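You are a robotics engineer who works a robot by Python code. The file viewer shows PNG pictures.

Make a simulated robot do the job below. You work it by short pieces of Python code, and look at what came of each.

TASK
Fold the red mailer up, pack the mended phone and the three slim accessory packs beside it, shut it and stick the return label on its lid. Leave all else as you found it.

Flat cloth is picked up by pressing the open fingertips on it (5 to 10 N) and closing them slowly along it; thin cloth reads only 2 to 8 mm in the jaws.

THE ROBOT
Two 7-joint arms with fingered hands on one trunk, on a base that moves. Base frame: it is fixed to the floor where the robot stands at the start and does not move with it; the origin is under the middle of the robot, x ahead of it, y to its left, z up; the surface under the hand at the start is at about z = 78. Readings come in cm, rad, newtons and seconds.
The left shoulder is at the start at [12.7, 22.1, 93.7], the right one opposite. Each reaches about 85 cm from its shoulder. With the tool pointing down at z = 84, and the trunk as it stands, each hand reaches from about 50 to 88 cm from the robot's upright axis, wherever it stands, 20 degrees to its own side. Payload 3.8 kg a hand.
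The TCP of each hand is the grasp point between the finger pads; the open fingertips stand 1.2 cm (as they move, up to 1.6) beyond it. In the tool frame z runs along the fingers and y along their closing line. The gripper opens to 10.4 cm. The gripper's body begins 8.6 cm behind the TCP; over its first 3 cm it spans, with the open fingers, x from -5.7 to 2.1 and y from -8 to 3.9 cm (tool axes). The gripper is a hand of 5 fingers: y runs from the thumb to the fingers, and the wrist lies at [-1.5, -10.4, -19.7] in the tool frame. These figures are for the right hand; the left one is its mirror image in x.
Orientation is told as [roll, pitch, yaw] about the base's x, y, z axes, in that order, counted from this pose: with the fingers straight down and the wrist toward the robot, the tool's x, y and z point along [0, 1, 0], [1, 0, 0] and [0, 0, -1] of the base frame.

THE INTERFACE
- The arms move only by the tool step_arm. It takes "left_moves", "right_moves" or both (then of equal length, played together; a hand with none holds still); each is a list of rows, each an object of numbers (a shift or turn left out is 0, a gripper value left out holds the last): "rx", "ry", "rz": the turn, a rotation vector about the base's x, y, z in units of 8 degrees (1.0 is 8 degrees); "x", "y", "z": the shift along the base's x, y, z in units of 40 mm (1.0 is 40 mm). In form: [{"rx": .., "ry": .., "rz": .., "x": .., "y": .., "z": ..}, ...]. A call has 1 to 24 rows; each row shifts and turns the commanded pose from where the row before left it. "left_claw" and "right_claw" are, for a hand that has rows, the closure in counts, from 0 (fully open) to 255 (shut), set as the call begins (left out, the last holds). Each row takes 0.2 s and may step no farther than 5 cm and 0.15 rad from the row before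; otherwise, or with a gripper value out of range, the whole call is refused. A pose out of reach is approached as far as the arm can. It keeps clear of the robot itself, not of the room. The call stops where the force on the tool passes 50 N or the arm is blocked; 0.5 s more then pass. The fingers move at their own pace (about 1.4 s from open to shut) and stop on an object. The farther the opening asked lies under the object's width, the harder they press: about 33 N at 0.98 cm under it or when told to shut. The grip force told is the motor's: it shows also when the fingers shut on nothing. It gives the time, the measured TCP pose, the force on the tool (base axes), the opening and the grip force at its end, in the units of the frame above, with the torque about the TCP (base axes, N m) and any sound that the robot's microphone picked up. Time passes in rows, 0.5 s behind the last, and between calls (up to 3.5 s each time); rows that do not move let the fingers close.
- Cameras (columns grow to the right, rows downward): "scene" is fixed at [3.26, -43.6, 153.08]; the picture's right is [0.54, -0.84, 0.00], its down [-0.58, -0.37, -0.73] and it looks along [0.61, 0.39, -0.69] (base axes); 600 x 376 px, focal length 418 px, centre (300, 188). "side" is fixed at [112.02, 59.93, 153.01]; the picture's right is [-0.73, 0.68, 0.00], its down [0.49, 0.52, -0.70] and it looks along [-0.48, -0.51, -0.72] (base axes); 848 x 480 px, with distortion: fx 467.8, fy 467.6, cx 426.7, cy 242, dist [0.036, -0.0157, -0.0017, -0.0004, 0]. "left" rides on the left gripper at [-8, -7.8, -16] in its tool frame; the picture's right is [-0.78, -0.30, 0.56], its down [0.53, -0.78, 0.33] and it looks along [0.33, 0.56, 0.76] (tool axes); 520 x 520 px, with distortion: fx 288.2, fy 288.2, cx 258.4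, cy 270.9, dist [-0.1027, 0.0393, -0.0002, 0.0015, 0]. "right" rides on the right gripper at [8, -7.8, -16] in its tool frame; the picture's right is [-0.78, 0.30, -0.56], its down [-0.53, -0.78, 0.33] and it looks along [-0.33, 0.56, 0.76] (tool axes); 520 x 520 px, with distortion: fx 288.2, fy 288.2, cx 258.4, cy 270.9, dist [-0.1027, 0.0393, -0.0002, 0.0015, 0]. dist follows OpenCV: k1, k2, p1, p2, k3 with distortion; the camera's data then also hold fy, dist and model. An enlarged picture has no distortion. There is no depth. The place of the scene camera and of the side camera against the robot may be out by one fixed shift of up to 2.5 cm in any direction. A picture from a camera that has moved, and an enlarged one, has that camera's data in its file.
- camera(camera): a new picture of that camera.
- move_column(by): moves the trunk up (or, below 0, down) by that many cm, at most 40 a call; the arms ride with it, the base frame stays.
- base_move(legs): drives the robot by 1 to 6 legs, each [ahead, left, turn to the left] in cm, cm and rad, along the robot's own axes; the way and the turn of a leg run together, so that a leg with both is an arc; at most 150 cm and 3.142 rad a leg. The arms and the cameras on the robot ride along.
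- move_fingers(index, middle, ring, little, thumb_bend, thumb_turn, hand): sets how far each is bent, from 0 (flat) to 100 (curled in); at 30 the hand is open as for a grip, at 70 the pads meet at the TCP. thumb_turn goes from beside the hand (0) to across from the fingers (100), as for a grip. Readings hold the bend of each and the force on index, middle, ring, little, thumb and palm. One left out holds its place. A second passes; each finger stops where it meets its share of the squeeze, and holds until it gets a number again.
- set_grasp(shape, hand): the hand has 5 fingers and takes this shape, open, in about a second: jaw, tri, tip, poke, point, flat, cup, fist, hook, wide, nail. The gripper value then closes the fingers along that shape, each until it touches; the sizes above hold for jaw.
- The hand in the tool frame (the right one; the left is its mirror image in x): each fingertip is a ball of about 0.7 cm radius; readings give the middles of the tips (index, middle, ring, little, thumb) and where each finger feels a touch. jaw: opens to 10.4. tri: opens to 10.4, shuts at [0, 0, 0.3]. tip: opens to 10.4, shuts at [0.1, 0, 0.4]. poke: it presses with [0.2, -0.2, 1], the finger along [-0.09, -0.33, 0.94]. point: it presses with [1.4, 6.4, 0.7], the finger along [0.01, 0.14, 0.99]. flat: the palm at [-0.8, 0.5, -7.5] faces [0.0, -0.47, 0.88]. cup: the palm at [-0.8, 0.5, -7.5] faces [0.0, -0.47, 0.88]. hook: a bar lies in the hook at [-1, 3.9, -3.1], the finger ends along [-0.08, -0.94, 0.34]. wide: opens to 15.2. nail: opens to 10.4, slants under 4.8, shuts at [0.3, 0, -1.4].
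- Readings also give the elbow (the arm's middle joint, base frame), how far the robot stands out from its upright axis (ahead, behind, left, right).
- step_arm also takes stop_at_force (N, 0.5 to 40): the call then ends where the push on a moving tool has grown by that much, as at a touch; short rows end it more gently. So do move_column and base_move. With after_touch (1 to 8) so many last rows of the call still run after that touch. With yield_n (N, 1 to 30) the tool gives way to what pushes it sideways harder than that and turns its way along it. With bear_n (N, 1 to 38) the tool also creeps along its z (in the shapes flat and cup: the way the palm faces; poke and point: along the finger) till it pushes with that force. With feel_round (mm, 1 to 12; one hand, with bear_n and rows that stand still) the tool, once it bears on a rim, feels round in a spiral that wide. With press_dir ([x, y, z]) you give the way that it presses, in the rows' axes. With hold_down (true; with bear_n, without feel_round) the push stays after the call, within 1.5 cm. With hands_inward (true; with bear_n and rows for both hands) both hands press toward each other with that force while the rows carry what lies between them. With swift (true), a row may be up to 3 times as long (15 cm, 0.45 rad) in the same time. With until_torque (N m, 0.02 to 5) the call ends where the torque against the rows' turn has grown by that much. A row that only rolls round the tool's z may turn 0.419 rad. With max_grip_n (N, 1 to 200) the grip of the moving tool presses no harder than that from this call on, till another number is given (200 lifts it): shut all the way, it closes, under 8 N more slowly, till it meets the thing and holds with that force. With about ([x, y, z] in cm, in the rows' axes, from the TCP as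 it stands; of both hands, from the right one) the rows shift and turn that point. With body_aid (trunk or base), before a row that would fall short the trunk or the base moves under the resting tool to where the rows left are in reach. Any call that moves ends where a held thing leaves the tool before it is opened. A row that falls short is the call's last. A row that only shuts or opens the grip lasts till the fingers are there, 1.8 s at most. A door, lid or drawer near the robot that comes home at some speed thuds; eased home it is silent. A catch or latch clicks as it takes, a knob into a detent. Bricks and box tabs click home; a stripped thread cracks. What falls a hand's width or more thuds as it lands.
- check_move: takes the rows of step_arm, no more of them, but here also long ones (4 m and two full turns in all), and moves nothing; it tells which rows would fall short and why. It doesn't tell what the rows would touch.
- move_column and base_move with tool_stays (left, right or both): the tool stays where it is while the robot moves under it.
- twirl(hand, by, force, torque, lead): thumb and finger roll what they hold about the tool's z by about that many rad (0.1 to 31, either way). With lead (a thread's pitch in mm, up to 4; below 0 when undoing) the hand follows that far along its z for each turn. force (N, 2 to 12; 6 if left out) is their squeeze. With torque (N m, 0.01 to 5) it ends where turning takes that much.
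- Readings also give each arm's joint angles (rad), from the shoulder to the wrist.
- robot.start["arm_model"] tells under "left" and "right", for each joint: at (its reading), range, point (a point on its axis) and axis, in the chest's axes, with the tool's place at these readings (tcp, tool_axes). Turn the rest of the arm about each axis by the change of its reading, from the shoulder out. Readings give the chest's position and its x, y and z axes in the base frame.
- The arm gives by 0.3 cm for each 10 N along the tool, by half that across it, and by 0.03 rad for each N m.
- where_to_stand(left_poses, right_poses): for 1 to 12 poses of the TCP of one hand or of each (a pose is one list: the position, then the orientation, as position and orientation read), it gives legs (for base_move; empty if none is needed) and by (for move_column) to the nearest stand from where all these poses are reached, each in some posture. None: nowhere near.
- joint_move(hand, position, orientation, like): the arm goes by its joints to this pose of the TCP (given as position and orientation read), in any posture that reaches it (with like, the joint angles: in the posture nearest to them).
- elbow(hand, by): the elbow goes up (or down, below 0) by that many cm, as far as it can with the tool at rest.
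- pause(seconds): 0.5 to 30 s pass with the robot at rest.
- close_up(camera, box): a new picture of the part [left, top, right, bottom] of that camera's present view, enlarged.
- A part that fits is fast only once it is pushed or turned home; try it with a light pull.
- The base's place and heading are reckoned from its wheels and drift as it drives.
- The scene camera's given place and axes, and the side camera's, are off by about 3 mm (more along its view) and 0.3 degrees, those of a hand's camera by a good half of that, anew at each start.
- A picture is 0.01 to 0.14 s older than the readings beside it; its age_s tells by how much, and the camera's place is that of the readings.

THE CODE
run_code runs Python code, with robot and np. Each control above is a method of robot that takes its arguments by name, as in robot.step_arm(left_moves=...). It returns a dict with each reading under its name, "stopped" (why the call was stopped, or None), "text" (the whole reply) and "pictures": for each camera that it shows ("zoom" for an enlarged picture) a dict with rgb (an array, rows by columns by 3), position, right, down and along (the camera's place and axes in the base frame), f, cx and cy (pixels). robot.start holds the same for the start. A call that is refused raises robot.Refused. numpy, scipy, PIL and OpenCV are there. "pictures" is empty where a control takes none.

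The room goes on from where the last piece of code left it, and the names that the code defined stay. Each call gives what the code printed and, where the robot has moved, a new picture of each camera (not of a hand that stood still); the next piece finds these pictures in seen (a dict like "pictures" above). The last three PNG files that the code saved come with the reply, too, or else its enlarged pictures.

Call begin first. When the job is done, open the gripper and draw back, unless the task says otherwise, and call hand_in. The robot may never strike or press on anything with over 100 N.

Request:
begin()

```text
The code runs in /workdir/runs/start0.
clock: 0.0
left_position: [41.82, 24.36, 103.65]
left_orientation: [0.001, 0.0, 0.001]
left_ft_force: [1.2, 0.8, 0.3]
left_torque: [-0.01, -0.01, 0.0]
left_gripper_width: 10.38
left_gripper_force: 0.1
left_shape: jaw
left_bend: [30.0, 30.0, 30.0, 30.0, 30.0, 97.0]
left_finger forces: [0.0, 0.1, 0.1, 0.1, 0.0, 0.0]
left_fingertips: [[-0.5, 5.82, 0.29], [1.06, 5.9, 0.44], [2.79, 6.0, -0.01], [4.3, 5.64, -1.91], [0.01, -5.91, 0.27]]
left_joint angles: [2.36, 1.178, -0.853, 2.133, 1.726, -2.011, 0.949]
left_elbow: [24.47, 48.38, 100.13]
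right_position: [45.49, -19.22, 105.76]
right_orientation: [0.001, 0.001, 0.001]
right_ft_force: [-0.1, 0.3, 0.3]
right_torque: [0.01, -0.01, 0.0]
right_gripper_width: 10.37
right_gripper_force: 0.1
right_shape: jaw
right_bend: [30.0, 30.0, 30.0, 30.0, 30.0, 97.0]
right_finger forces: [0.1, 0.1, 0.0, 0.1, 0.0, 0.0]
right_fingertips: [[0.63, 5.81, 0.32], [-1.12, 5.93, 0.37], [-2.84, 5.91, 0.02], [-4.23, 5.69, -1.9], [0.03, -5.9, 0.24]]
right_joint angles: [2.445, 0.949, -0.977, 1.988, 1.641, -2.011, 1.021]
right_elbow: [29.2, -44.41, 103.27]
trunk travel left (down, up): [-5.0, 40.6]
robot x, y, heading: [-0.12, 0.24, 0.0]
stands out: [53.1, 32.8, 55.8, 52.1]
chest position: [9.08, -0.06, 95.35]
chest axes: [[0.9097, 0.0, -0.4153], [0.0, 1.0, 0.0], [0.4153, 0.0, 0.9097]]
at 0 s; pictures: scene, right, left, side
```

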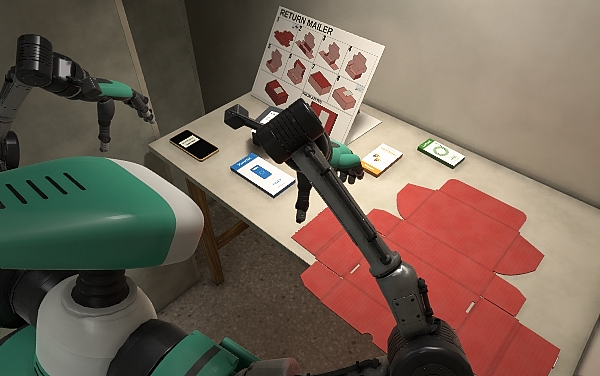

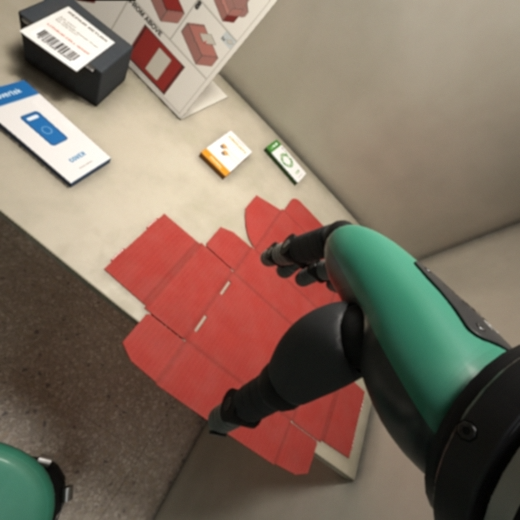

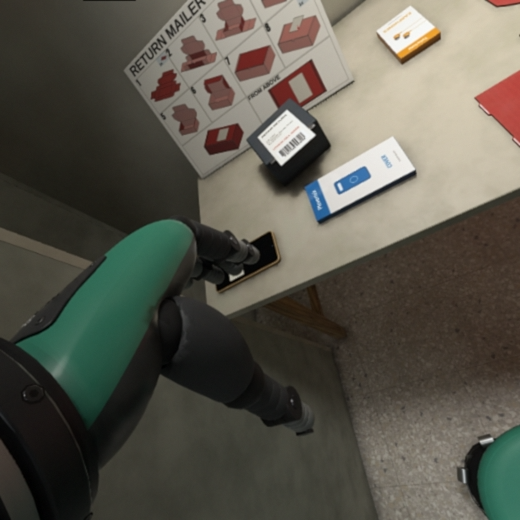

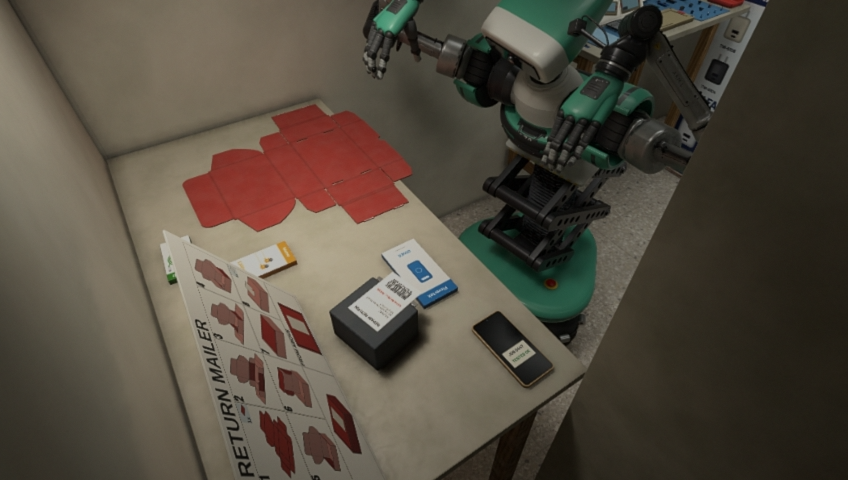

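```python
from PIL import Image
import cv2, json
def sv(pic,name):
    Image.fromarray(pic['rgb'] if isinstance(pic,dict) else pic).save(name)
r=robot.close_up(camera='scene',box=[245,0,395,150])
print(r['text']); sv(r['pictures']['zoom'],'a.png')
r=robot.close_up(camera='left',box=[120,0,360,190])
sv(r['pictures']['zoom'],'b.png')
r=robot.close_up(camera='side',box=[170,90,430,250])
sv(r['pictures']['zoom'],'c.png')
print({k:v for k,v in r['pictures']['zoom'].items() if k!='rgb'})
print(robot.start['arm_model'])
print(robot.start.keys())
```

```text
2.51 times; it has an f, cx and cy of its own
{'position': array([112.02,  59.93, 153.01]), 'right': array([-0.7289,  0.6846,  0.    ]), 'down': array([ 0.4904,  0.5221, -0.6978]), 'along': array([-0.4777, -0.5086, -0.7163]), 'f': 1414.1, 'cx': 803.2, 'cy': 457.1, 'age_s': 0.127}
{'left': {'at': [2.35916, 1.17845, -0.85364, 2.13192, 1.72613, -2.0101, 0.94911], 'range': [[-1.15192, 2.96706], [-0.40143, 2.56563], [-2.56563, 2.56563], [0.03491, 2.51327], [-2.86234, 2.86234], [-2.00713, 2.00713], [-3.00197, 3.00197]], 'point': [[3.96, 15.21, 0.01], [3.96, 22.11, 0.01], [6.32, 30.2, 2.39], [11.9, 48.24, 10.77], [11.33, 42.38, 19.95], [8.59, 25.97, 34.8], [13.43, 25.97, 32.18]], 'axis': [[0.0, -1.0, 0.0], [-0.7095, 0.0, 0.7047], [-0.2695, -0.924, -0.2713], [0.9627, -0.2513, -0.1003], [0.1227, 0.7358, -0.666], [-0.3873, -0.5824, -0.7147], [-0.8792, -0.0001, 0.4765]], 'slides': [False, False, False, False, False, False, False], 'tcp': [26.28, 24.47, 21.2], 'tool_axes': [[-0.0001, 1.0, 0.0001], [0.9096, 0.0, 0.4154], [0.4154, 0.0001, -0.9096]]}, 'right': {'at': [2.44503, 0.94894, -0.97808, 1.9888, 1.63991, -2.0101, 1.02067], 'range': [[-1.15192, 2.96706], [-0.40143, 2.56563], [-2.56563, 2.56563], [0.03491, 2.51327], [-2.86234, 2.86234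], [-2.00713, 2.00713], [-3.00197, 3.00197]], 'point': [[3.96, -15.21, 0.01], [3.96, -22.11, 0.01], [7.23, -29.23, 3.93], [14.88, -44.42, 15.66], [14.34, -37.94, 24.41], [11.03, -20.73, 38.21], [15.87, -20.73, 35.59]], 'axis': [[0.0, -1.0, 0.0], [0.7673, 0.0, -0.6413], [0.3736, -0.8128, 0.447], [-0.9276, -0.3255, 0.1835], [-0.1483, 0.7715, 0.6187], [0.4062, -0.5229, 0.7494], [0.8792, 0.0, -0.4765]], 'slides': [False, False, False, False, False, False, False], 'tcp': [28.72, -19.23, 24.6], 'tool_axes': [[0.0, 1.0, 0.0], [0.9097, 0.0, 0.4153], [0.4153, 0.0, -0.9097]]}}
dict_keys(['stopped', 'text', 'clock', 'left_position', 'left_orientation', 'left_ft_force', 'left_torque', 'left_gripper_width', 'left_gripper_force', 'left_shape', 'left_bend', 'left_finger forces', 'left_fingertips', 'left_joint angles', 'left_elbow', 'right_position', 'right_orientation', 'right_ft_force', 'right_torque', 'right_gripper_width', 'right_gripper_force', 'right_shape', 'right_bend', 'right_finger forces', 'right_fingertips', 'right_joint angles', 'right_elbow', 'trunk travel left (down, up)', 'robot x, y, heading', 'stands out', 'chest position', 'chest axes', 'pictures', 'arm_model'])
at 0 s; pictures: a.png, b.png, c.png
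```

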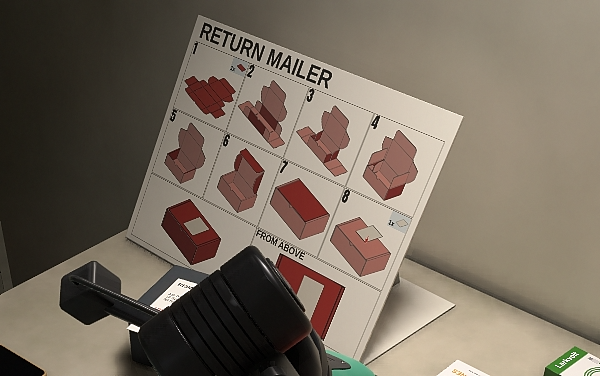

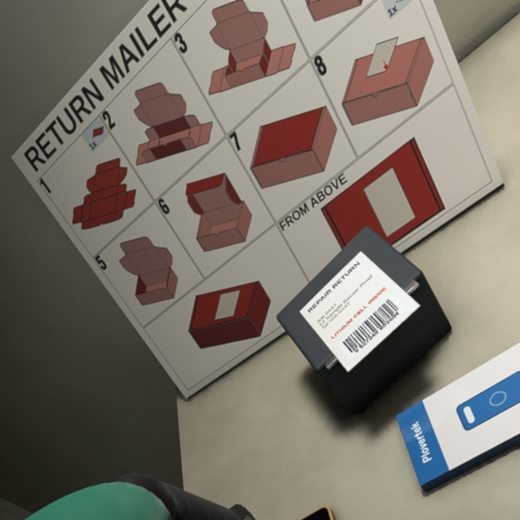

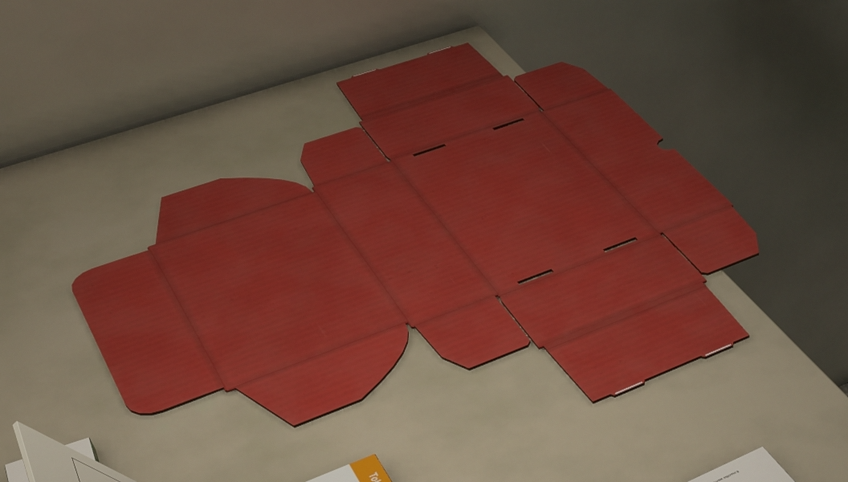

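```python
for n,b in zip('abc',[[268,14,332,58],[310,34,374,100],[255,44,335,96]]):
    r=robot.close_up(camera='scene',box=b)
    im=r['pictures']['zoom']['rgb']
    sv(cv2.resize(im,None,fx=2,fy=2,interpolation=cv2.INTER_CUBIC),n+'.png')
```

```text
at 0 s; pictures: a.png, b.png, c.png
```

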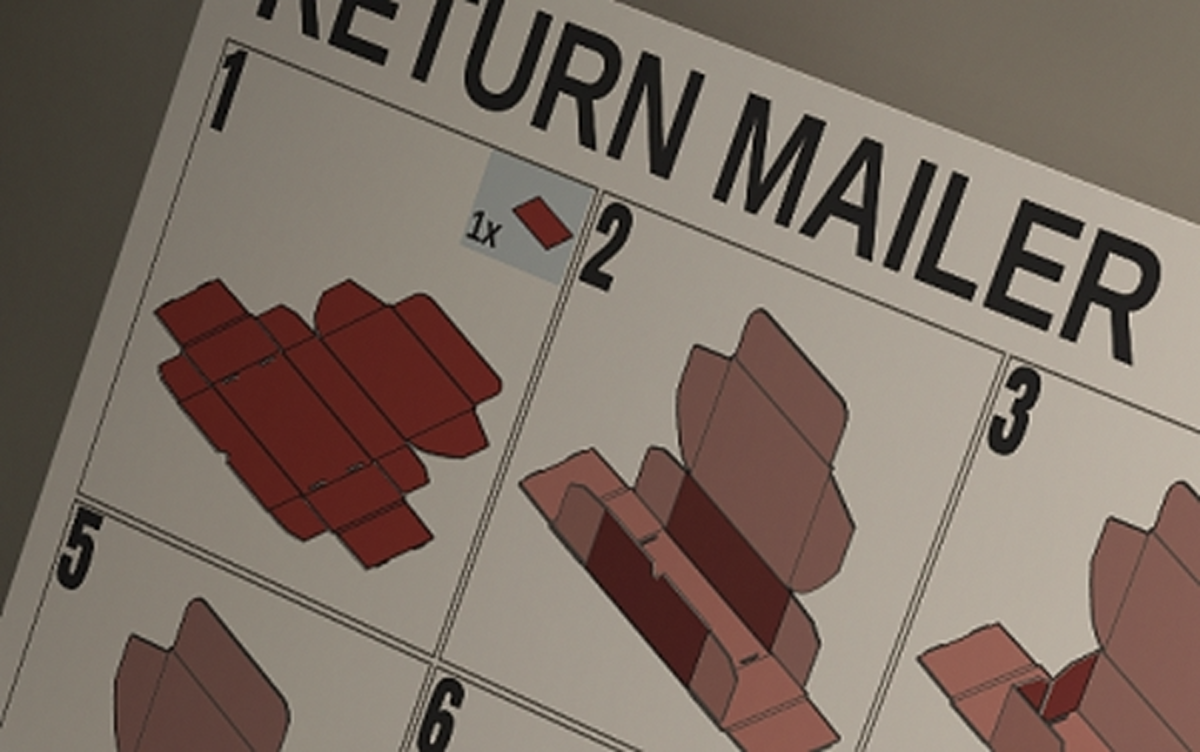

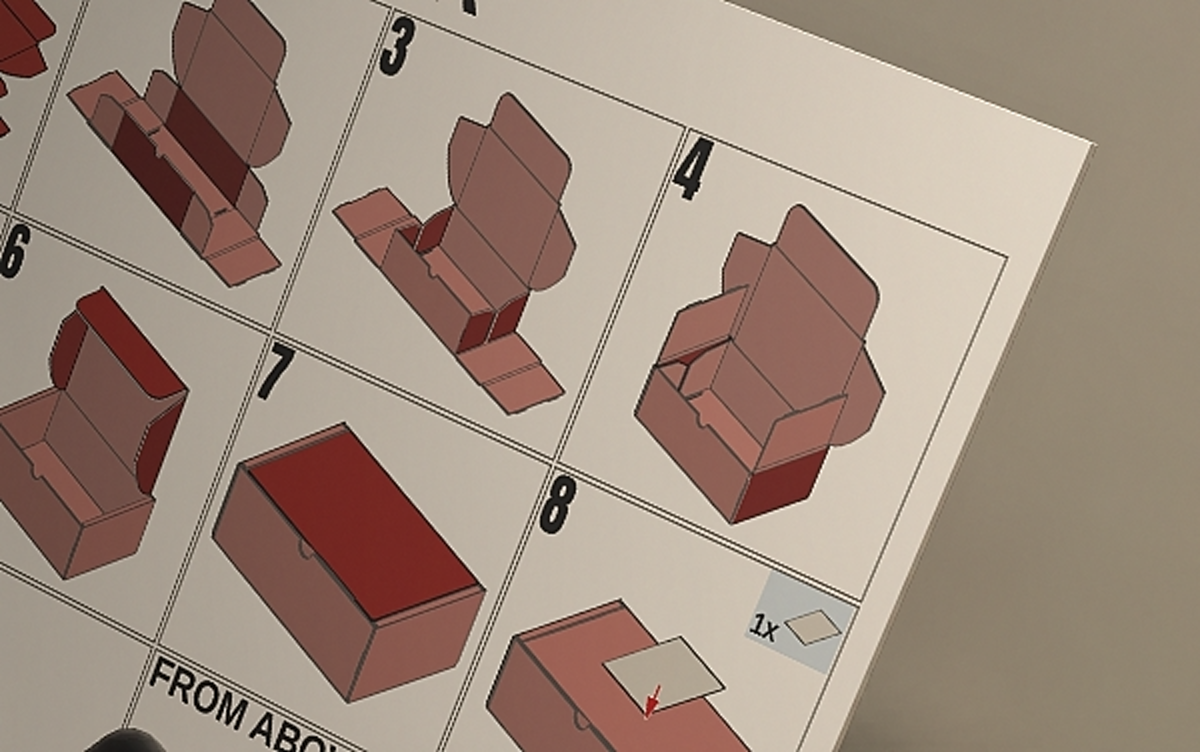

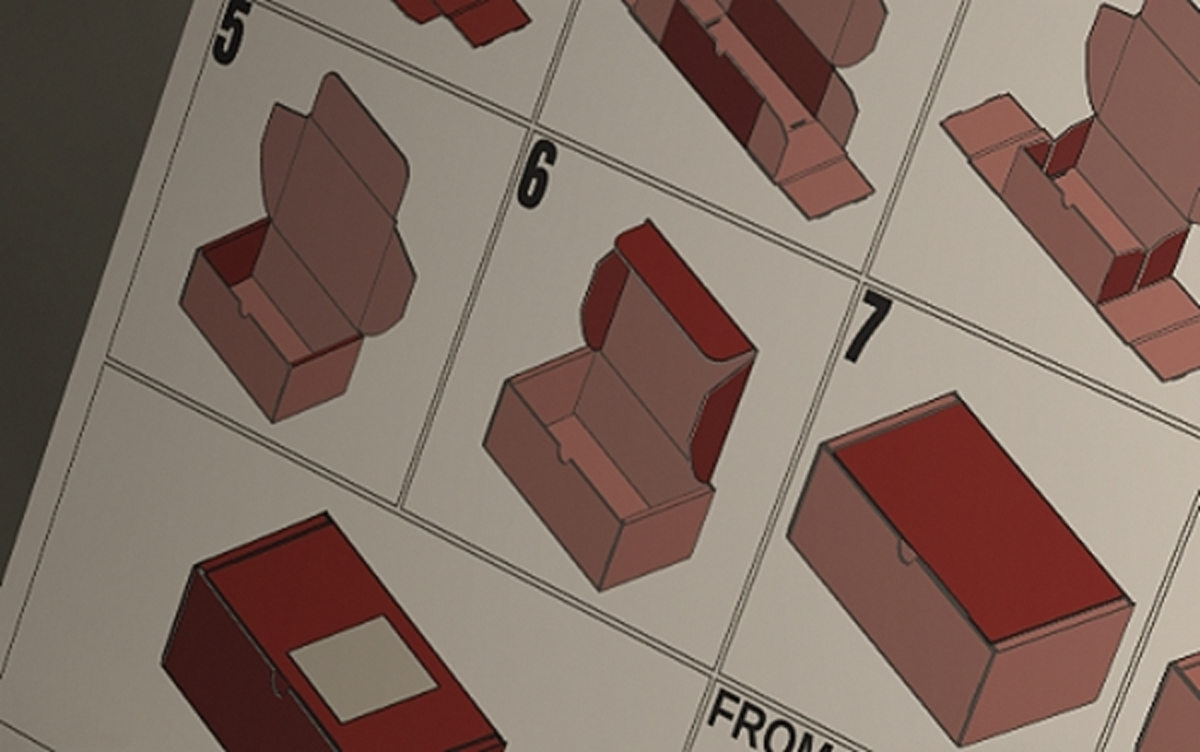

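```python
from scipy.spatial.transform import Rotation as Rot
from PIL import ImageDraw
def proj(pic,P):
    P=np.asarray(P,float)
    d=P-np.asarray(pic['position'])
    x=d@np.asarray(pic['right']);y=d@np.asarray(pic['down']);z=d@np.asarray(pic['along'])
    z=np.where(z>0.1,z,np.nan)
    x=x/z;y=y/z
    fx=pic['f'];fy=pic.get('fy',fx)
    if pic.get('dist') is not None:
        k1,k2,p1,p2,k3=pic['dist']
        r2=x*x+y*y
        s=1+k1*r2+k2*r2*r2+k3*r2**3
        s=np.where(r2<2.5,s,np.nan)
        x,y=x*s+2*p1*x*y+p2*(r2+2*x*x), y*s+p1*(r2+2*y*y)+2*p2*x*y
    return np.stack([fx*x+pic['cx'],fy*y+pic['cy']],-1)
def ray(pic,u,v):
    fx=pic['f'];fy=pic.get('fy',fx)
    x=(u-pic['cx'])/fx;y=(v-pic['cy'])/fy
    if pic.get('dist') is not None:
        K=np.array([[fx,0,pic['cx']],[0,fy,pic['cy']],[0,0,1]])
        p=cv2.undistortPoints(np.array([[[u,v]]],float),K,np.array(pic['dist'],float))[0,0]
        x,y=p
    d=x*np.asarray(pic['right'])+y*np.asarray(pic['down'])+np.asarray(pic['along'])
    return np.asarray(pic['position'],float),d/np.linalg.norm(d)
def onz(pic,u,v,z=78):
    o,d=ray(pic,u,v); return o+d*(z-o[2])/d[2]
def tri(obs):
    A=np.zeros((3,3));b=np.zeros(3);R=[]
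    for pic,u,v in obs:
        o,d=ray(pic,u,v);M=np.eye(3)-np.outer(d,d);A+=M;b+=M@o;R.append((M,o))
    p=np.linalg.solve(A,b)
    return p,[float(np.linalg.norm(M@(p-o))) for M,o in R]
def ortho(pic,x0,x1,y0,y1,z=78,s=10,grid=5,gain=1.0):
    # up = +x, left = +y
    xs=x1-(np.arange(int((x1-x0)*s))+.5)/s; ys=y1-(np.arange(int((y1-y0)*s))+.5)/s
    X,Y=np.meshgrid(xs,ys,indexing='ij')
    uv=proj(pic,np.stack([X,Y,np.full_like(X,z)],-1))
    uv=np.nan_to_num(uv,nan=-10).astype(np.float32)
    im=cv2.remap(pic['rgb'],uv[...,0],uv[...,1],cv2.INTER_CUBIC)
    im=np.clip(im.astype(float)*gain,0,255).astype(np.uint8)
    if grid:
        ov=im.copy()
        for x in np.arange(np.ceil(x0/grid)*grid,x1,grid):
            r=int((x1-x)*s);cv2.line(ov,(0,r),(im.shape[1],r),(0,255,255),1)
        for y in np.arange(np.ceil(y0/grid)*grid,y1,grid):
            c=int((y1-y)*s);cv2.line(ov,(c,0),(c,im.shape[0]),(0,255,255),1)
        im=cv2.addWeighted(im,.78,ov,.22,0)
        for x in np.arange(np.ceil(x0/grid)*grid,x1,grid):
            r=int((x1-x)*s);cv2.putText(im,'%g'%x,(0,r-2),0,.4,(255,255,0),1)
        for y in np.arange(np.ceil(y0/grid)*grid,y1,grid):
            c=int((y1-y)*s);cv2.putText(im,'%g'%y,(c+1,12),0,.4,(255,255,0),1)
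    return im
S0=robot.start['pictures']
for k in S0: print(k,{a:b for a,b in S0[k].items() if a!='rgb'})
sv(ortho(S0['side'],30,115,-65,55,s=9,gain=1.4),'a.png')
sv(ortho(S0['scene'],30,115,-65,55,s=9),'b.png')
sv(ortho(S0['right'],30,115,-65,55,s=9),'c.png')
```

```text
scene {'position': array([  3.26, -43.6 , 153.08]), 'right': array([ 0.5443, -0.8389,  0.    ]), 'down': array([-0.5775, -0.3747, -0.7253]), 'along': array([ 0.6084,  0.3948, -0.6884]), 'f': 418.5, 'cx': 300.0, 'cy': 188.0, 'age_s': 0.11}
right {'position': array([ 37.6 , -11.37, 121.71]), 'right': array([ 0.2963, -0.7751,  0.558 ]), 'down': array([-0.7775, -0.535 , -0.3304]), 'along': array([ 0.5547, -0.336 , -0.7612]), 'f': 288.2, 'cx': 258.4, 'cy': 270.9, 'fy': 288.2, 'dist': array([-0.1027,  0.0393, -0.0002,  0.0015,  0.    ]), 'model': 'radial', 'age_s': 0.11}
left {'position': array([ 34.06,  16.47, 119.67]), 'right': array([-0.2965, -0.7764, -0.5561]), 'down': array([-0.7767,  0.5349, -0.3325]), 'along': array([ 0.5557,  0.3334, -0.7617]), 'f': 288.2, 'cx': 258.4, 'cy': 270.9, 'fy': 288.2, 'dist': array([-0.1027,  0.0393, -0.0002,  0.0015,  0.    ]), 'model': 'radial', 'age_s': 0.121}
side {'position': array([112.02,  59.93, 153.01]), 'right': array([-0.7289,  0.6846,  0.    ]), 'down': array([ 0.4904,  0.5221, -0.6978]), 'along': array([-0.4777, -0.5086, -0.7163]), 'f': 467.8, 'cx': 426.7, 'cy': 242.0, 'fy': 467.6, 'dist': array([ 0.036 , -0.0157, -0.0017, -0.0004,  0.    ]), 'model': 'radial', 'age_s': 0.127}
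at 0 s; pictures: a.png, b.png, c.png
```

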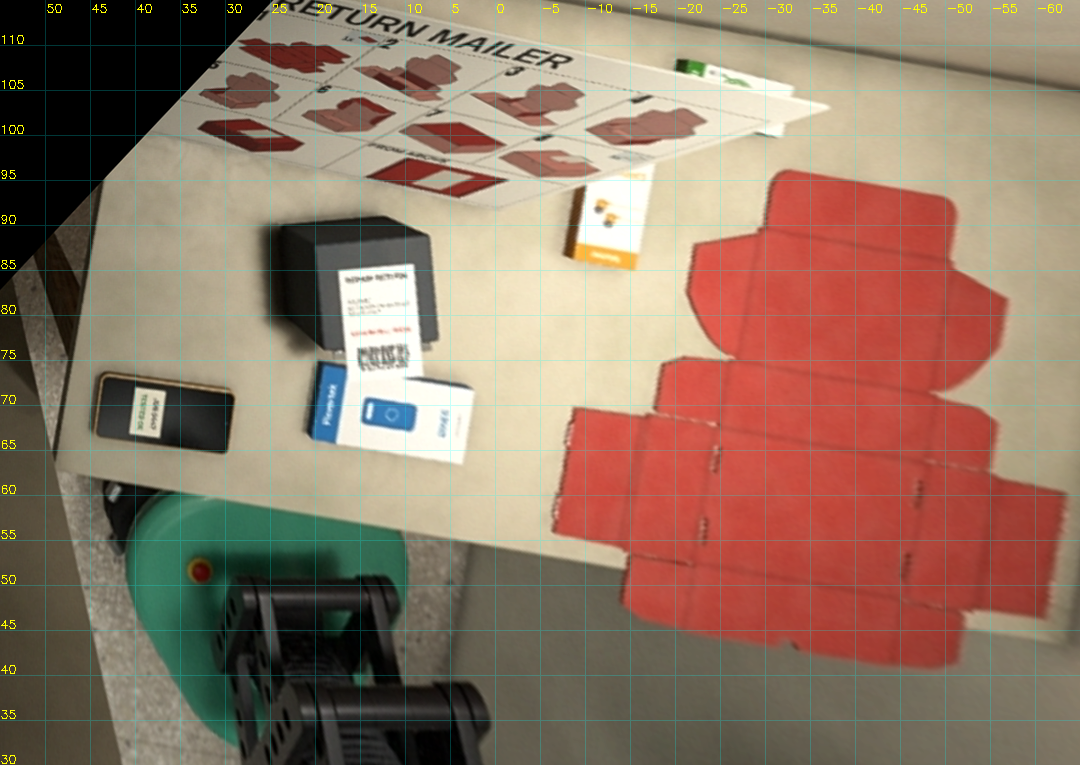

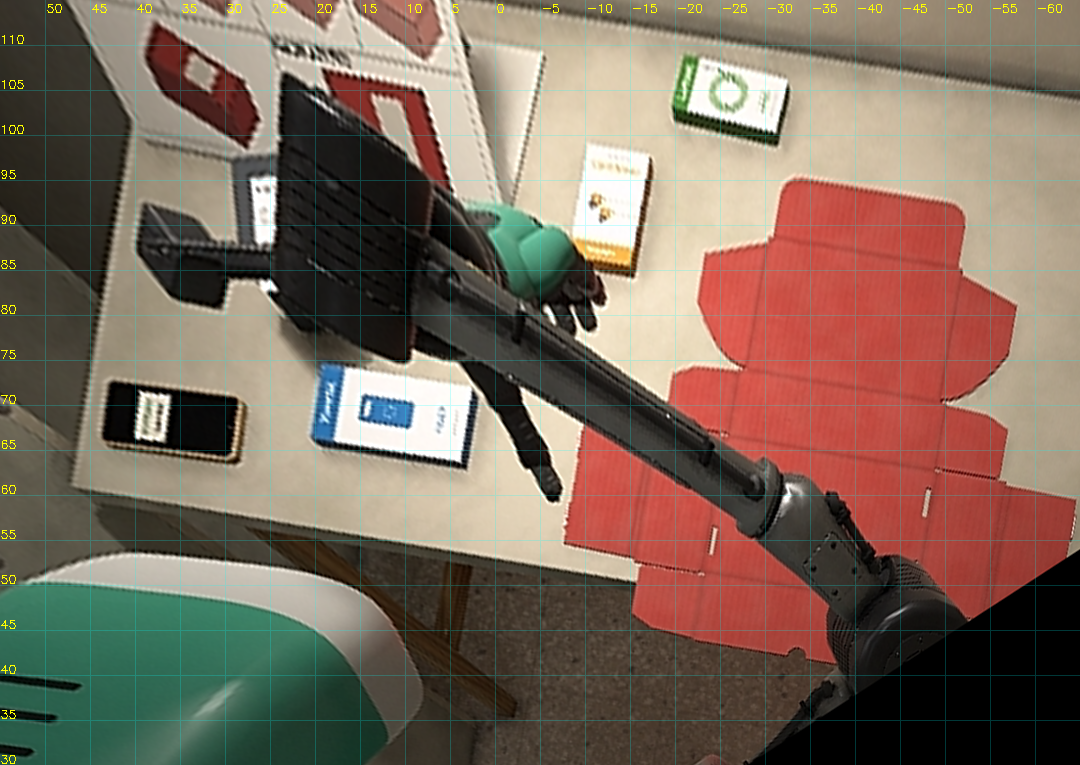

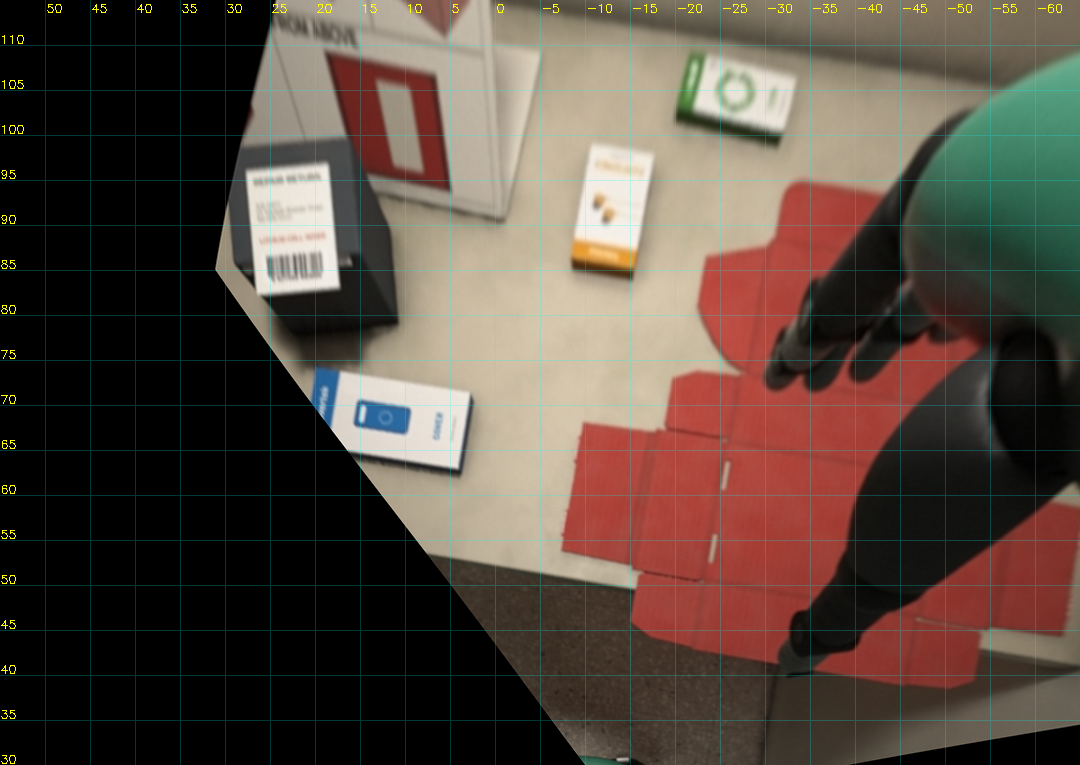

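```python
def gam(im,g=0.6): return (255*(im/255.)**g).astype(np.uint8)
def big(im,f=2): return cv2.resize(im,None,fx=f,fy=f,interpolation=cv2.INTER_CUBIC)
sv(big(gam(S0['side']['rgb']),1.6),'a.png')
sv(big(gam(S0['scene']['rgb']),2),'b.png')
sv(big(gam(np.hstack([S0['left']['rgb'],S0['right']['rgb']])),1.5),'c.png')
```

```text
at 0 s; pictures: a.png, b.png, c.png
```

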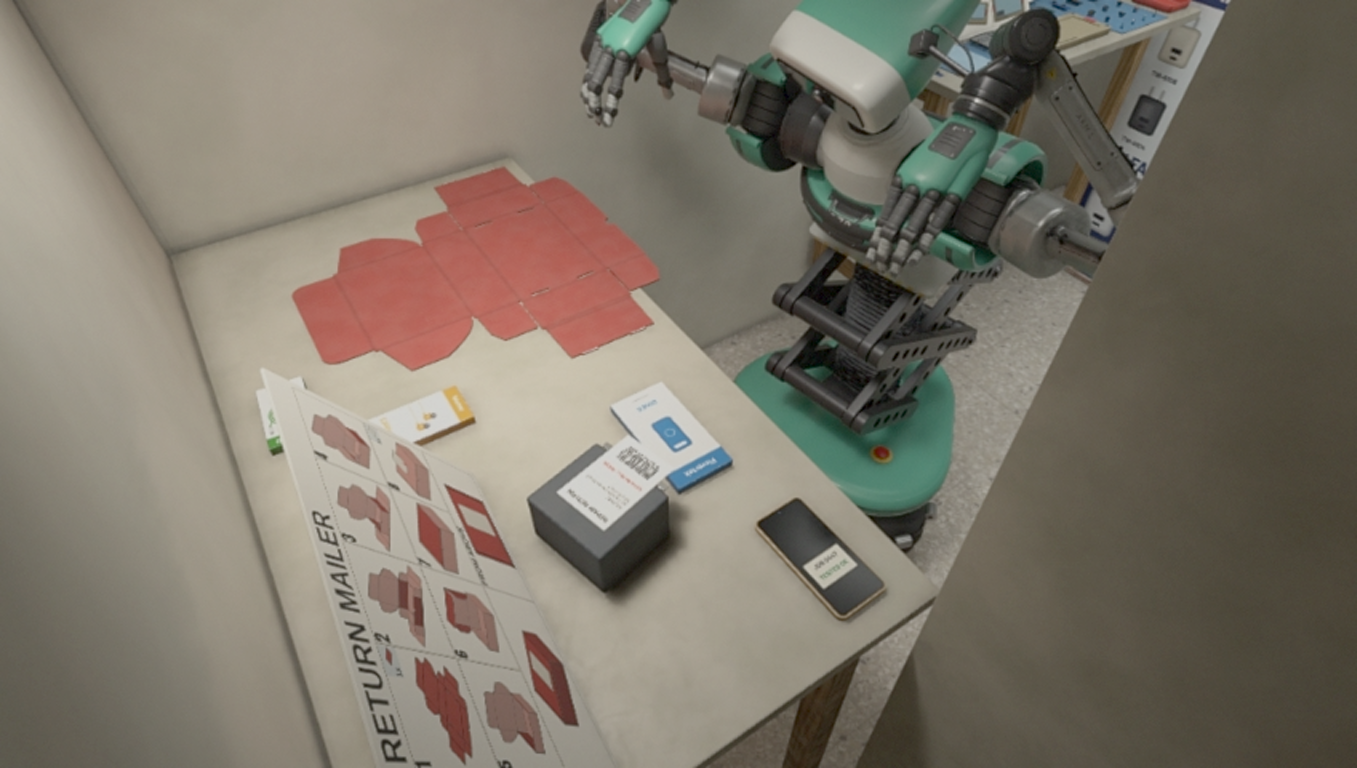

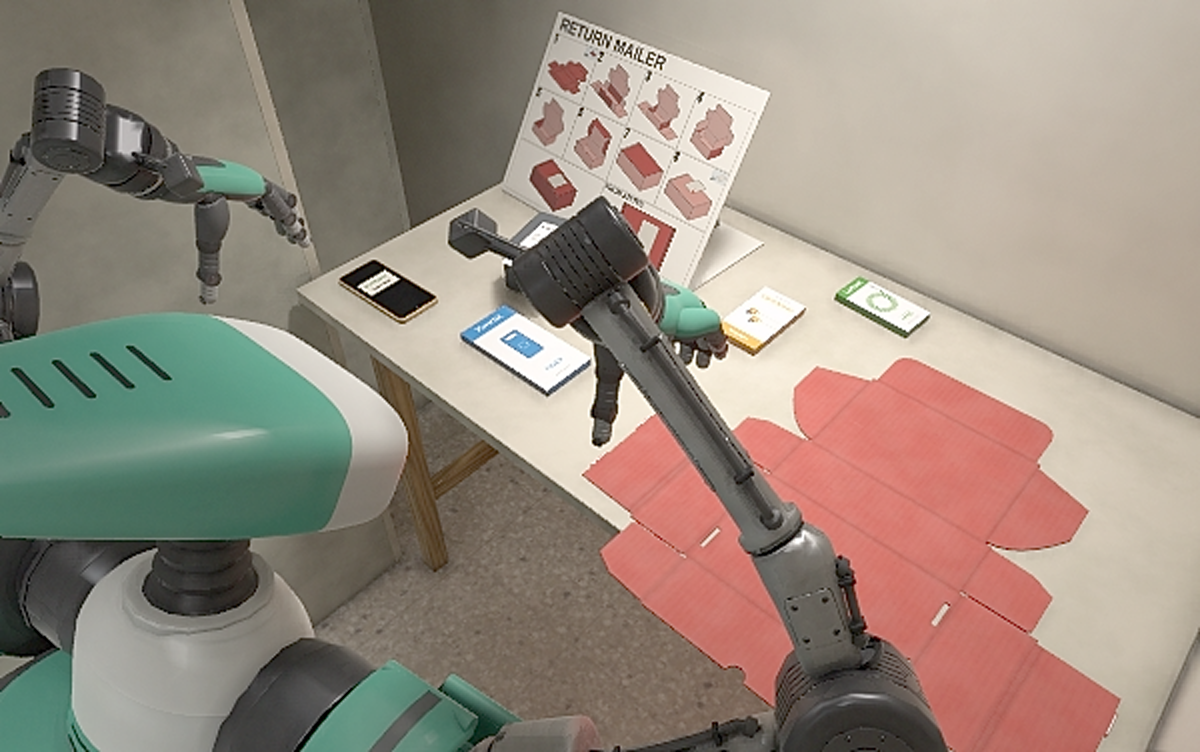

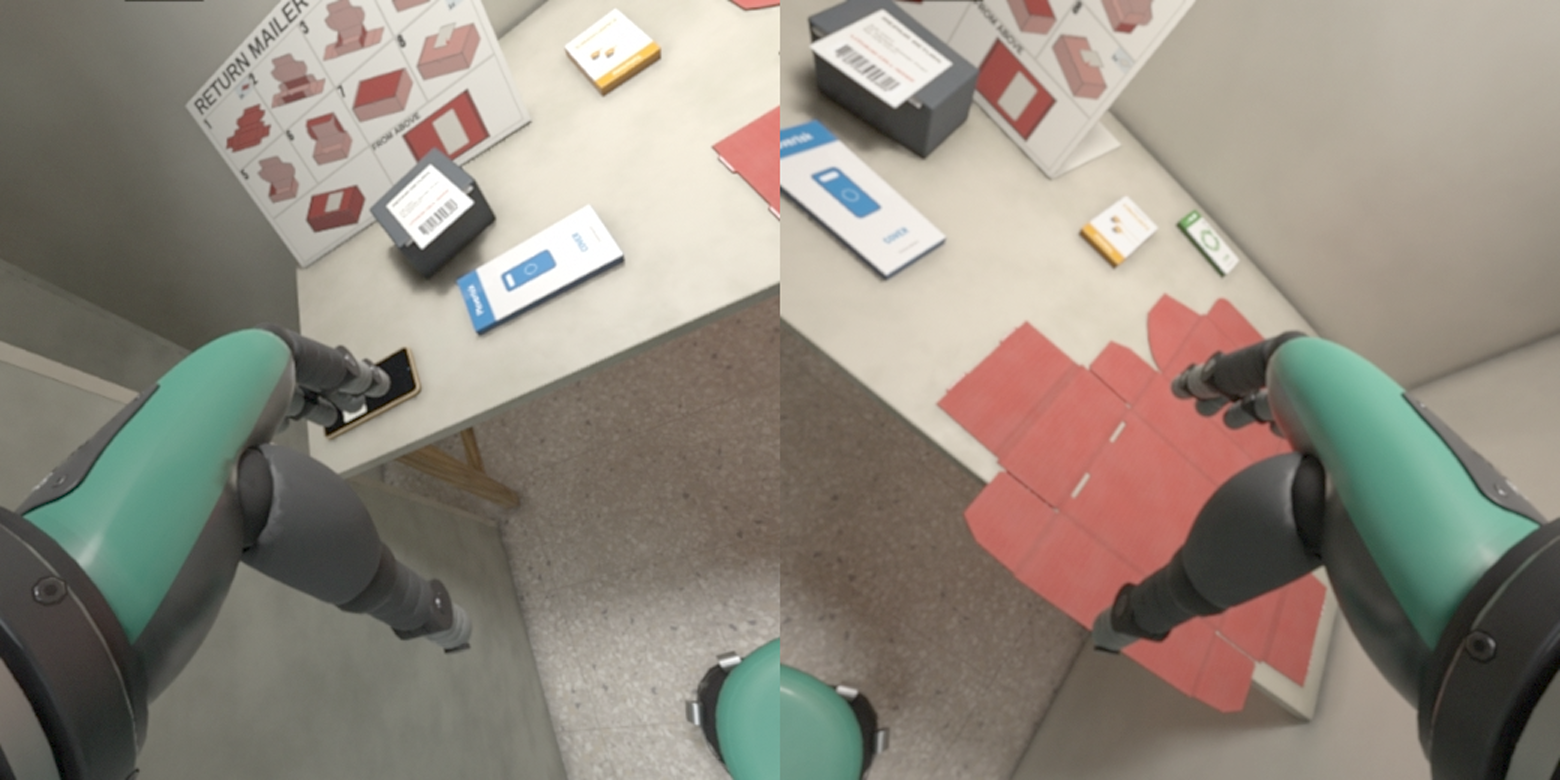

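```python
np.set_printoptions(precision=2,suppress=True,linewidth=160)
for u,v in [(502,528),(540,680),(568,778)]: print('Lwall',onz(S0['left'],u/1.5,v/1.5,0))
for u,v in [(1088,645),(1012,778)]: print('Rwall',onz(S0['right'],(u-780)/1.5,v/1.5,0))
for u,v in [(703,348),(780,313)]: print('Rwall side',onz(S0['side'],u/1.6,v/1.6,0))
for u,v in [(398,562),(315,625)]: print('Lwall scene',onz(S0['scene'],u/2,v/2,0))
print('tbl corners',onz(S0['right'],(1309-780)/1.5,720/1.5,78),onz(S0['side'],935/1.6,596/1.6,78),onz(S0['side'],172/1.6,256/1.6,78),onz(S0['side'],510/1.6,159/1.6,78))
R0=np.array([[0,1,0],[1,0,0],[0,0,-1.]]).T
def rpy2R(o): return Rot.from_euler('xyz',o).as_matrix()@R0
def R2rpy(R): return Rot.from_matrix(R@R0.T).as_euler('xyz')
AM=robot.start['arm_model']
def fk(hand,q,st):
    m=AM[hand];R=np.eye(3);t=np.zeros(3);pts=[];axs=[]
    for i in range(7):
        p=R@np.array(m['point'][i])+t;a=R@np.array(m['axis'][i]);a/=np.linalg.norm(a)
        pts.append(p);axs.append(a)
        Q=Rot.from_rotvec(a*(q[i]-m['at'][i])).as_matrix()
        R=Q@R;t=Q@(t-p)+p
    tcp=R@np.array(m['tcp'])+t;Rt=R@np.array(m['tool_axes']).T
    C=np.array(st['chest axes']).T;c=np.array(st['chest position'])
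    return C@tcp+c,C@Rt,np.array(pts)@C.T+c,np.array(axs)@C.T
st=robot.start
for h in ('left','right'):
    p,R,pts,ax=fk(h,st[h+'_joint angles'],st);print(p,R,pts,ax,sep='\n')
r=robot.check_move(right_moves=[dict(x=2,y=-3,z=-5)]);print(r)
r=robot.where_to_stand(left_poses=[[56,-25,82,0,0,-.5]],right_poses=[[55,-45,82,0,0,0]]);print(r)
```

```text
Lwall [64.34 49.53  0.  ]
Lwall [27.15 57.01  0.  ]
Lwall [ 7.74 60.18  0.  ]
Rwall [ 43.85 -68.22   0.  ]
Rwall [ 11.49 -61.59   0.  ]
Rwall side [ -5.73 -56.53   0.  ]
Rwall side [-34.77 -51.52   0.  ]
Lwall scene [66.09 49.01  0.  ]
Lwall scene [45.8  52.73  0.  ]
tbl corners [ 40.86 -65.18  78.  ] [63.74 48.9  78.  ] [102.95 -73.24  78.  ] [ 43.81 -62.44  78.  ]
[ 41.76  24.4  103.74]
[[ 0.  1.  0.]
 [ 1. -0.  0.]
 [ 0.  0. -1.]]
[[ 12.69  15.15  93.71]
 [ 12.69  22.05  93.71]
 [ 15.82  30.14  94.9 ]
 [ 24.38  48.17 100.22]
 [ 27.66  42.3  108.81]
 [ 31.29  25.88 123.45]
 [ 34.61  25.88 119.06]]
[[ 0.   -1.    0.  ]
 [-0.35  0.    0.94]
 [-0.36 -0.92 -0.14]
 [ 0.83 -0.25 -0.49]
 [-0.16  0.74 -0.66]
 [-0.65 -0.58 -0.49]
 [-0.6  -0.    0.8 ]]
[ 45.4  -19.3  105.83]
[[ 0.  1. -0.]
 [ 1. -0.  0.]
 [ 0. -0. -1.]]
[[ 12.69 -15.27  93.71]
 [ 12.69 -22.17  93.71]
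 [ 17.29 -29.29  95.92]
 [ 29.12 -44.48 103.42]
 [ 32.26 -38.01 111.61]
 [ 34.97 -20.82 125.56]
 [ 38.28 -20.82 121.17]]
[[ 0.   -1.    0.  ]
 [ 0.43  0.   -0.9 ]
 [ 0.53 -0.81  0.25]
 [-0.77 -0.33  0.55]
 [ 0.12  0.77  0.63]
 [ 0.68 -0.52  0.51]
 [ 0.6   0.   -0.8 ]]
{'stopped': None, 'text': 'every row is in reach\nright fingertips at the last pose, as now bent (base frame): [[59.2, -30.6, 85.4], [59.3, -32.3, 85.3], [59.3, -34.0, 85.7], [59.1, -35.5, 87.6], [47.5, -31.2, 85.5]]', 'every row is in reach': '', 'right fingertips at the last pose, as now bent (base frame)': [[59.2, -30.6, 85.4], [59.3, -32.3, 85.3], [59.3, -34.0, 85.7], [59.1, -35.5, 87.6], [47.5, -31.2, 85.5]], 'pictures': {}}
{'stopped': None, 'text': 'legs: [[0.0, -7.5, 0.0]]\nby: 0.0', 'legs': [[0.0, -7.5, 0.0]], 'by': 0.0, 'pictures': {}}
at 0 s; pictures: scene, side
```

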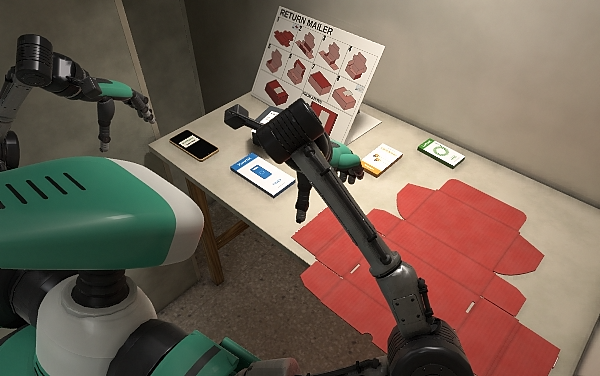

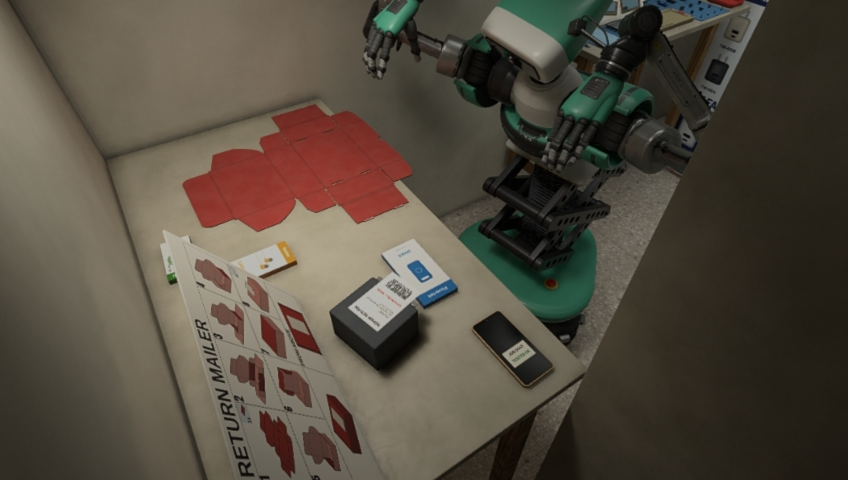

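```python
ST=dict(robot.start)
def upd(r):
    for k,v in r.items():
        if k not in('pictures','text'): ST[k]=v
    return r
r=upd(robot.base_move(legs=[[0,0,-0.18]]));print(r['text'])
r=upd(robot.move_column(by=20,stop_at_force=10));print(r['text'])
```

```text
clock: 1.4
left_position: [45.5, 16.42, 103.55]
left_orientation: [0.001, 0.001, -0.183]
left_ft_force: [-0.4, 0.9, 1.0]
left_torque: [0.01, -0.02, 0.02]
left_gripper_width: 10.38
left_gripper_force: 0.1
left_shape: jaw
left_bend: [30.0, 30.0, 30.0, 30.0, 30.0, 97.0]
left_finger forces: [0.1, 0.0, 0.0, 0.1, 0.0, 0.0]
left_fingertips: [[-0.5, 5.82, 0.29], [1.06, 5.9, 0.44], [2.79, 6.0, -0.01], [4.3, 5.64, -1.91], [0.01, -5.91, 0.27]]
left_joint angles: [2.36, 1.178, -0.853, 2.131, 1.726, -2.011, 0.949]
left_elbow: [32.62, 42.88, 100.14]
right_position: [41.14, -27.19, 105.63]
right_orientation: [0.001, 0.001, -0.182]
right_ft_force: [0.2, 0.9, 0.6]
right_torque: [0.03, -0.02, 0.01]
right_gripper_width: 10.37
right_gripper_force: 0.1
right_shape: jaw
right_bend: [30.0, 30.0, 30.0, 30.0, 30.0, 97.0]
right_finger forces: [0.0, 0.0, 0.0, 0.0, 0.0, 0.1]
right_fingertips: [[0.63, 5.81, 0.32], [-1.12, 5.93, 0.37], [-2.84, 5.91, 0.02], [-4.23, 5.69, -1.9], [0.03, -5.9, 0.24]]
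right_joint angles: [2.443, 0.949, -0.977, 1.99, 1.639, -2.009, 1.021]
right_elbow: [20.54, -48.79, 103.25]
trunk travel left (down, up): [-5.0, 40.6]
robot x, y, heading: [-0.09, 0.13, -0.185]
stands out: [53.1, 34.6, 55.8, 52.1]
chest position: [8.88, -1.57, 95.34]
chest axes: [[0.8946, -0.1651, -0.4153], [0.1816, 0.9834, 0.0003], [0.4083, -0.0757, 0.9097]]
clock: 14.5
left_position: [45.51, 16.46, 123.61]
left_orientation: [0.001, 0.001, -0.182]
left_ft_force: [-0.5, 0.4, -0.4]
left_torque: [-0.02, 0.02, -0.03]
left_gripper_width: 10.38
left_gripper_force: 0.0
left_shape: jaw
left_bend: [30.0, 30.0, 30.0, 30.0, 30.0, 97.0]
left_finger forces: [0.1, 0.0, 0.0, 0.1, 0.0, 0.1]
left_fingertips: [[-0.5, 5.82, 0.29], [1.06, 5.9, 0.44], [2.79, 6.0, -0.01], [4.3, 5.64, -1.91], [0.01, -5.91, 0.27]]
left_joint angles: [1.667, 1.019, -0.663, 2.033, 1.4, -1.995, 0.824]
left_elbow: [28.92, 41.38, 119.54]
right_position: [41.23, -27.29, 125.7]
right_orientation: [0.001, 0.001, -0.181]
right_ft_force: [-0.3, 0.3, -0.2]
right_torque: [-0.03, -0.02, 0.01]
right_gripper_width: 10.37
right_gripper_force: 0.1
right_shape: jaw
right_bend: [30.0, 30.0, 30.0, 30.0, 30.0, 97.0]
right_finger forces: [0.0, 0.0, 0.0, 0.0, 0.1, 0.0]
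right_fingertips: [[0.63, 5.81, 0.32], [-1.12, 5.93, 0.37], [-2.84, 5.91, 0.02], [-4.23, 5.69, -1.9], [0.03, -5.9, 0.24]]
right_joint angles: [1.792, 0.803, -0.794, 1.871, 1.304, -2.014, 0.862]
right_elbow: [17.58, -45.6, 121.38]
trunk travel left (down, up): [-25.0, 20.6]
robot x, y, heading: [-0.09, 0.13, -0.184]
stands out: [53.0, 34.6, 53.9, 49.6]
chest position: [0.32, -0.01, 117.85]
chest axes: [[0.9771, -0.1798, -0.1135], [0.1809, 0.9835, 0.0], [0.1116, -0.0205, 0.9935]]
at 14 s; pictures: scene, right, left, side
```

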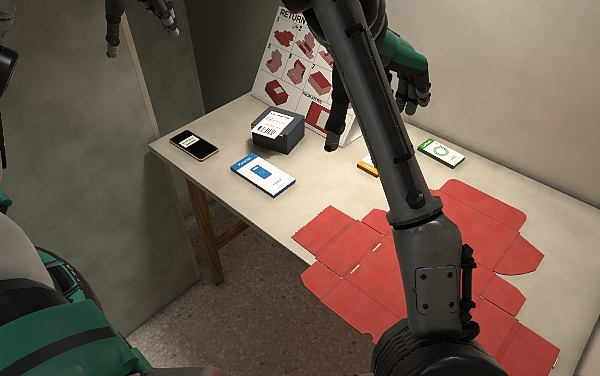

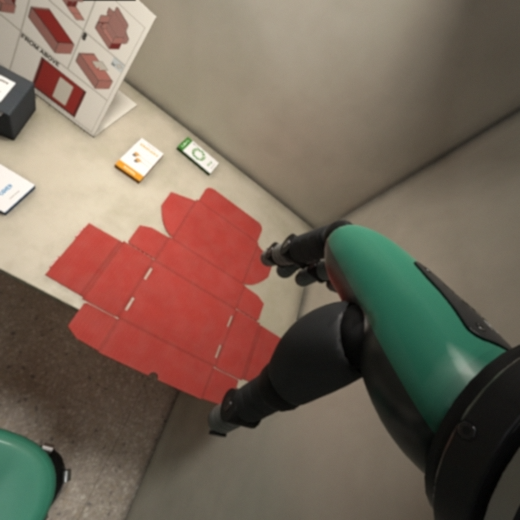

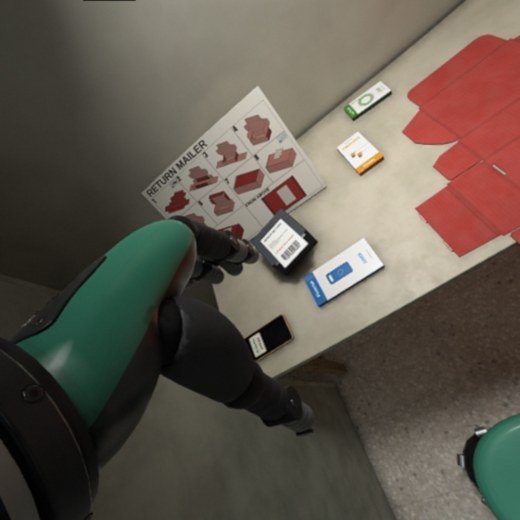

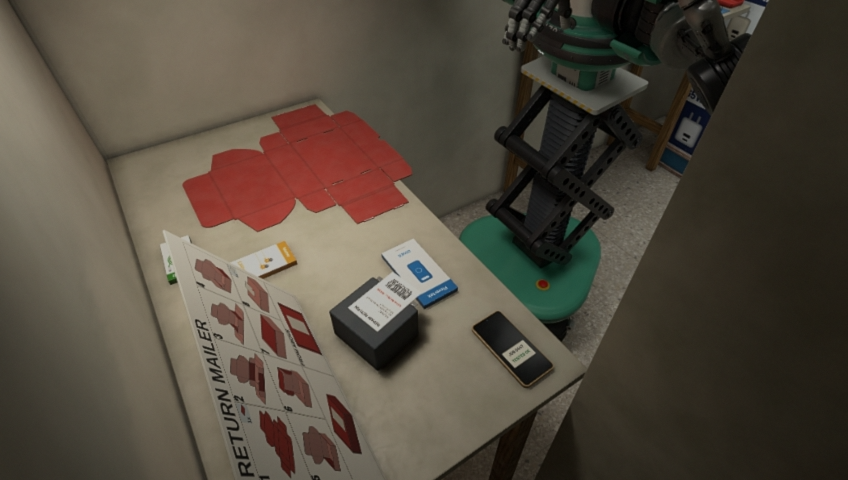

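```python
TH=-0.18
RT=Rot.from_euler('z',TH).as_matrix()   # table -> base
def toT(p): return np.asarray(p,float)@RT
def toB(p): return np.asarray(p,float)@RT.T
OFF={'scene':np.zeros(3),'side':np.zeros(3),'left':np.zeros(3),'right':np.zeros(3)}
def T(pic,cam=None):
    q=dict(pic)
    for k in('position','right','down','along'): q[k]=toT(pic[k])
    if cam: q['position']=q['position']+OFF[cam]
    return q
def cam(c): return T(robot.camera(camera=c)['pictures'][c],c)
def zoom(c,box): return T(robot.close_up(camera=c,box=[int(b) for b in box])['pictures']['zoom'],c)
zr=zoom('right',[40,180,290,430]); zs=zoom('side',[170,90,430,250]); zc=zoom('scene',[280,170,590,376])
sv(ortho(zr,42,104,-56,6,z=78.3,s=16),'a.png')
sv(ortho(zs,42,104,-56,6,z=78.3,s=16,gain=1.5),'b.png')
sv(ortho(zc,42,104,-56,6,z=78.3,s=16),'c.png')
```

```text
at 14 s; pictures: a.png, b.png, c.png
```

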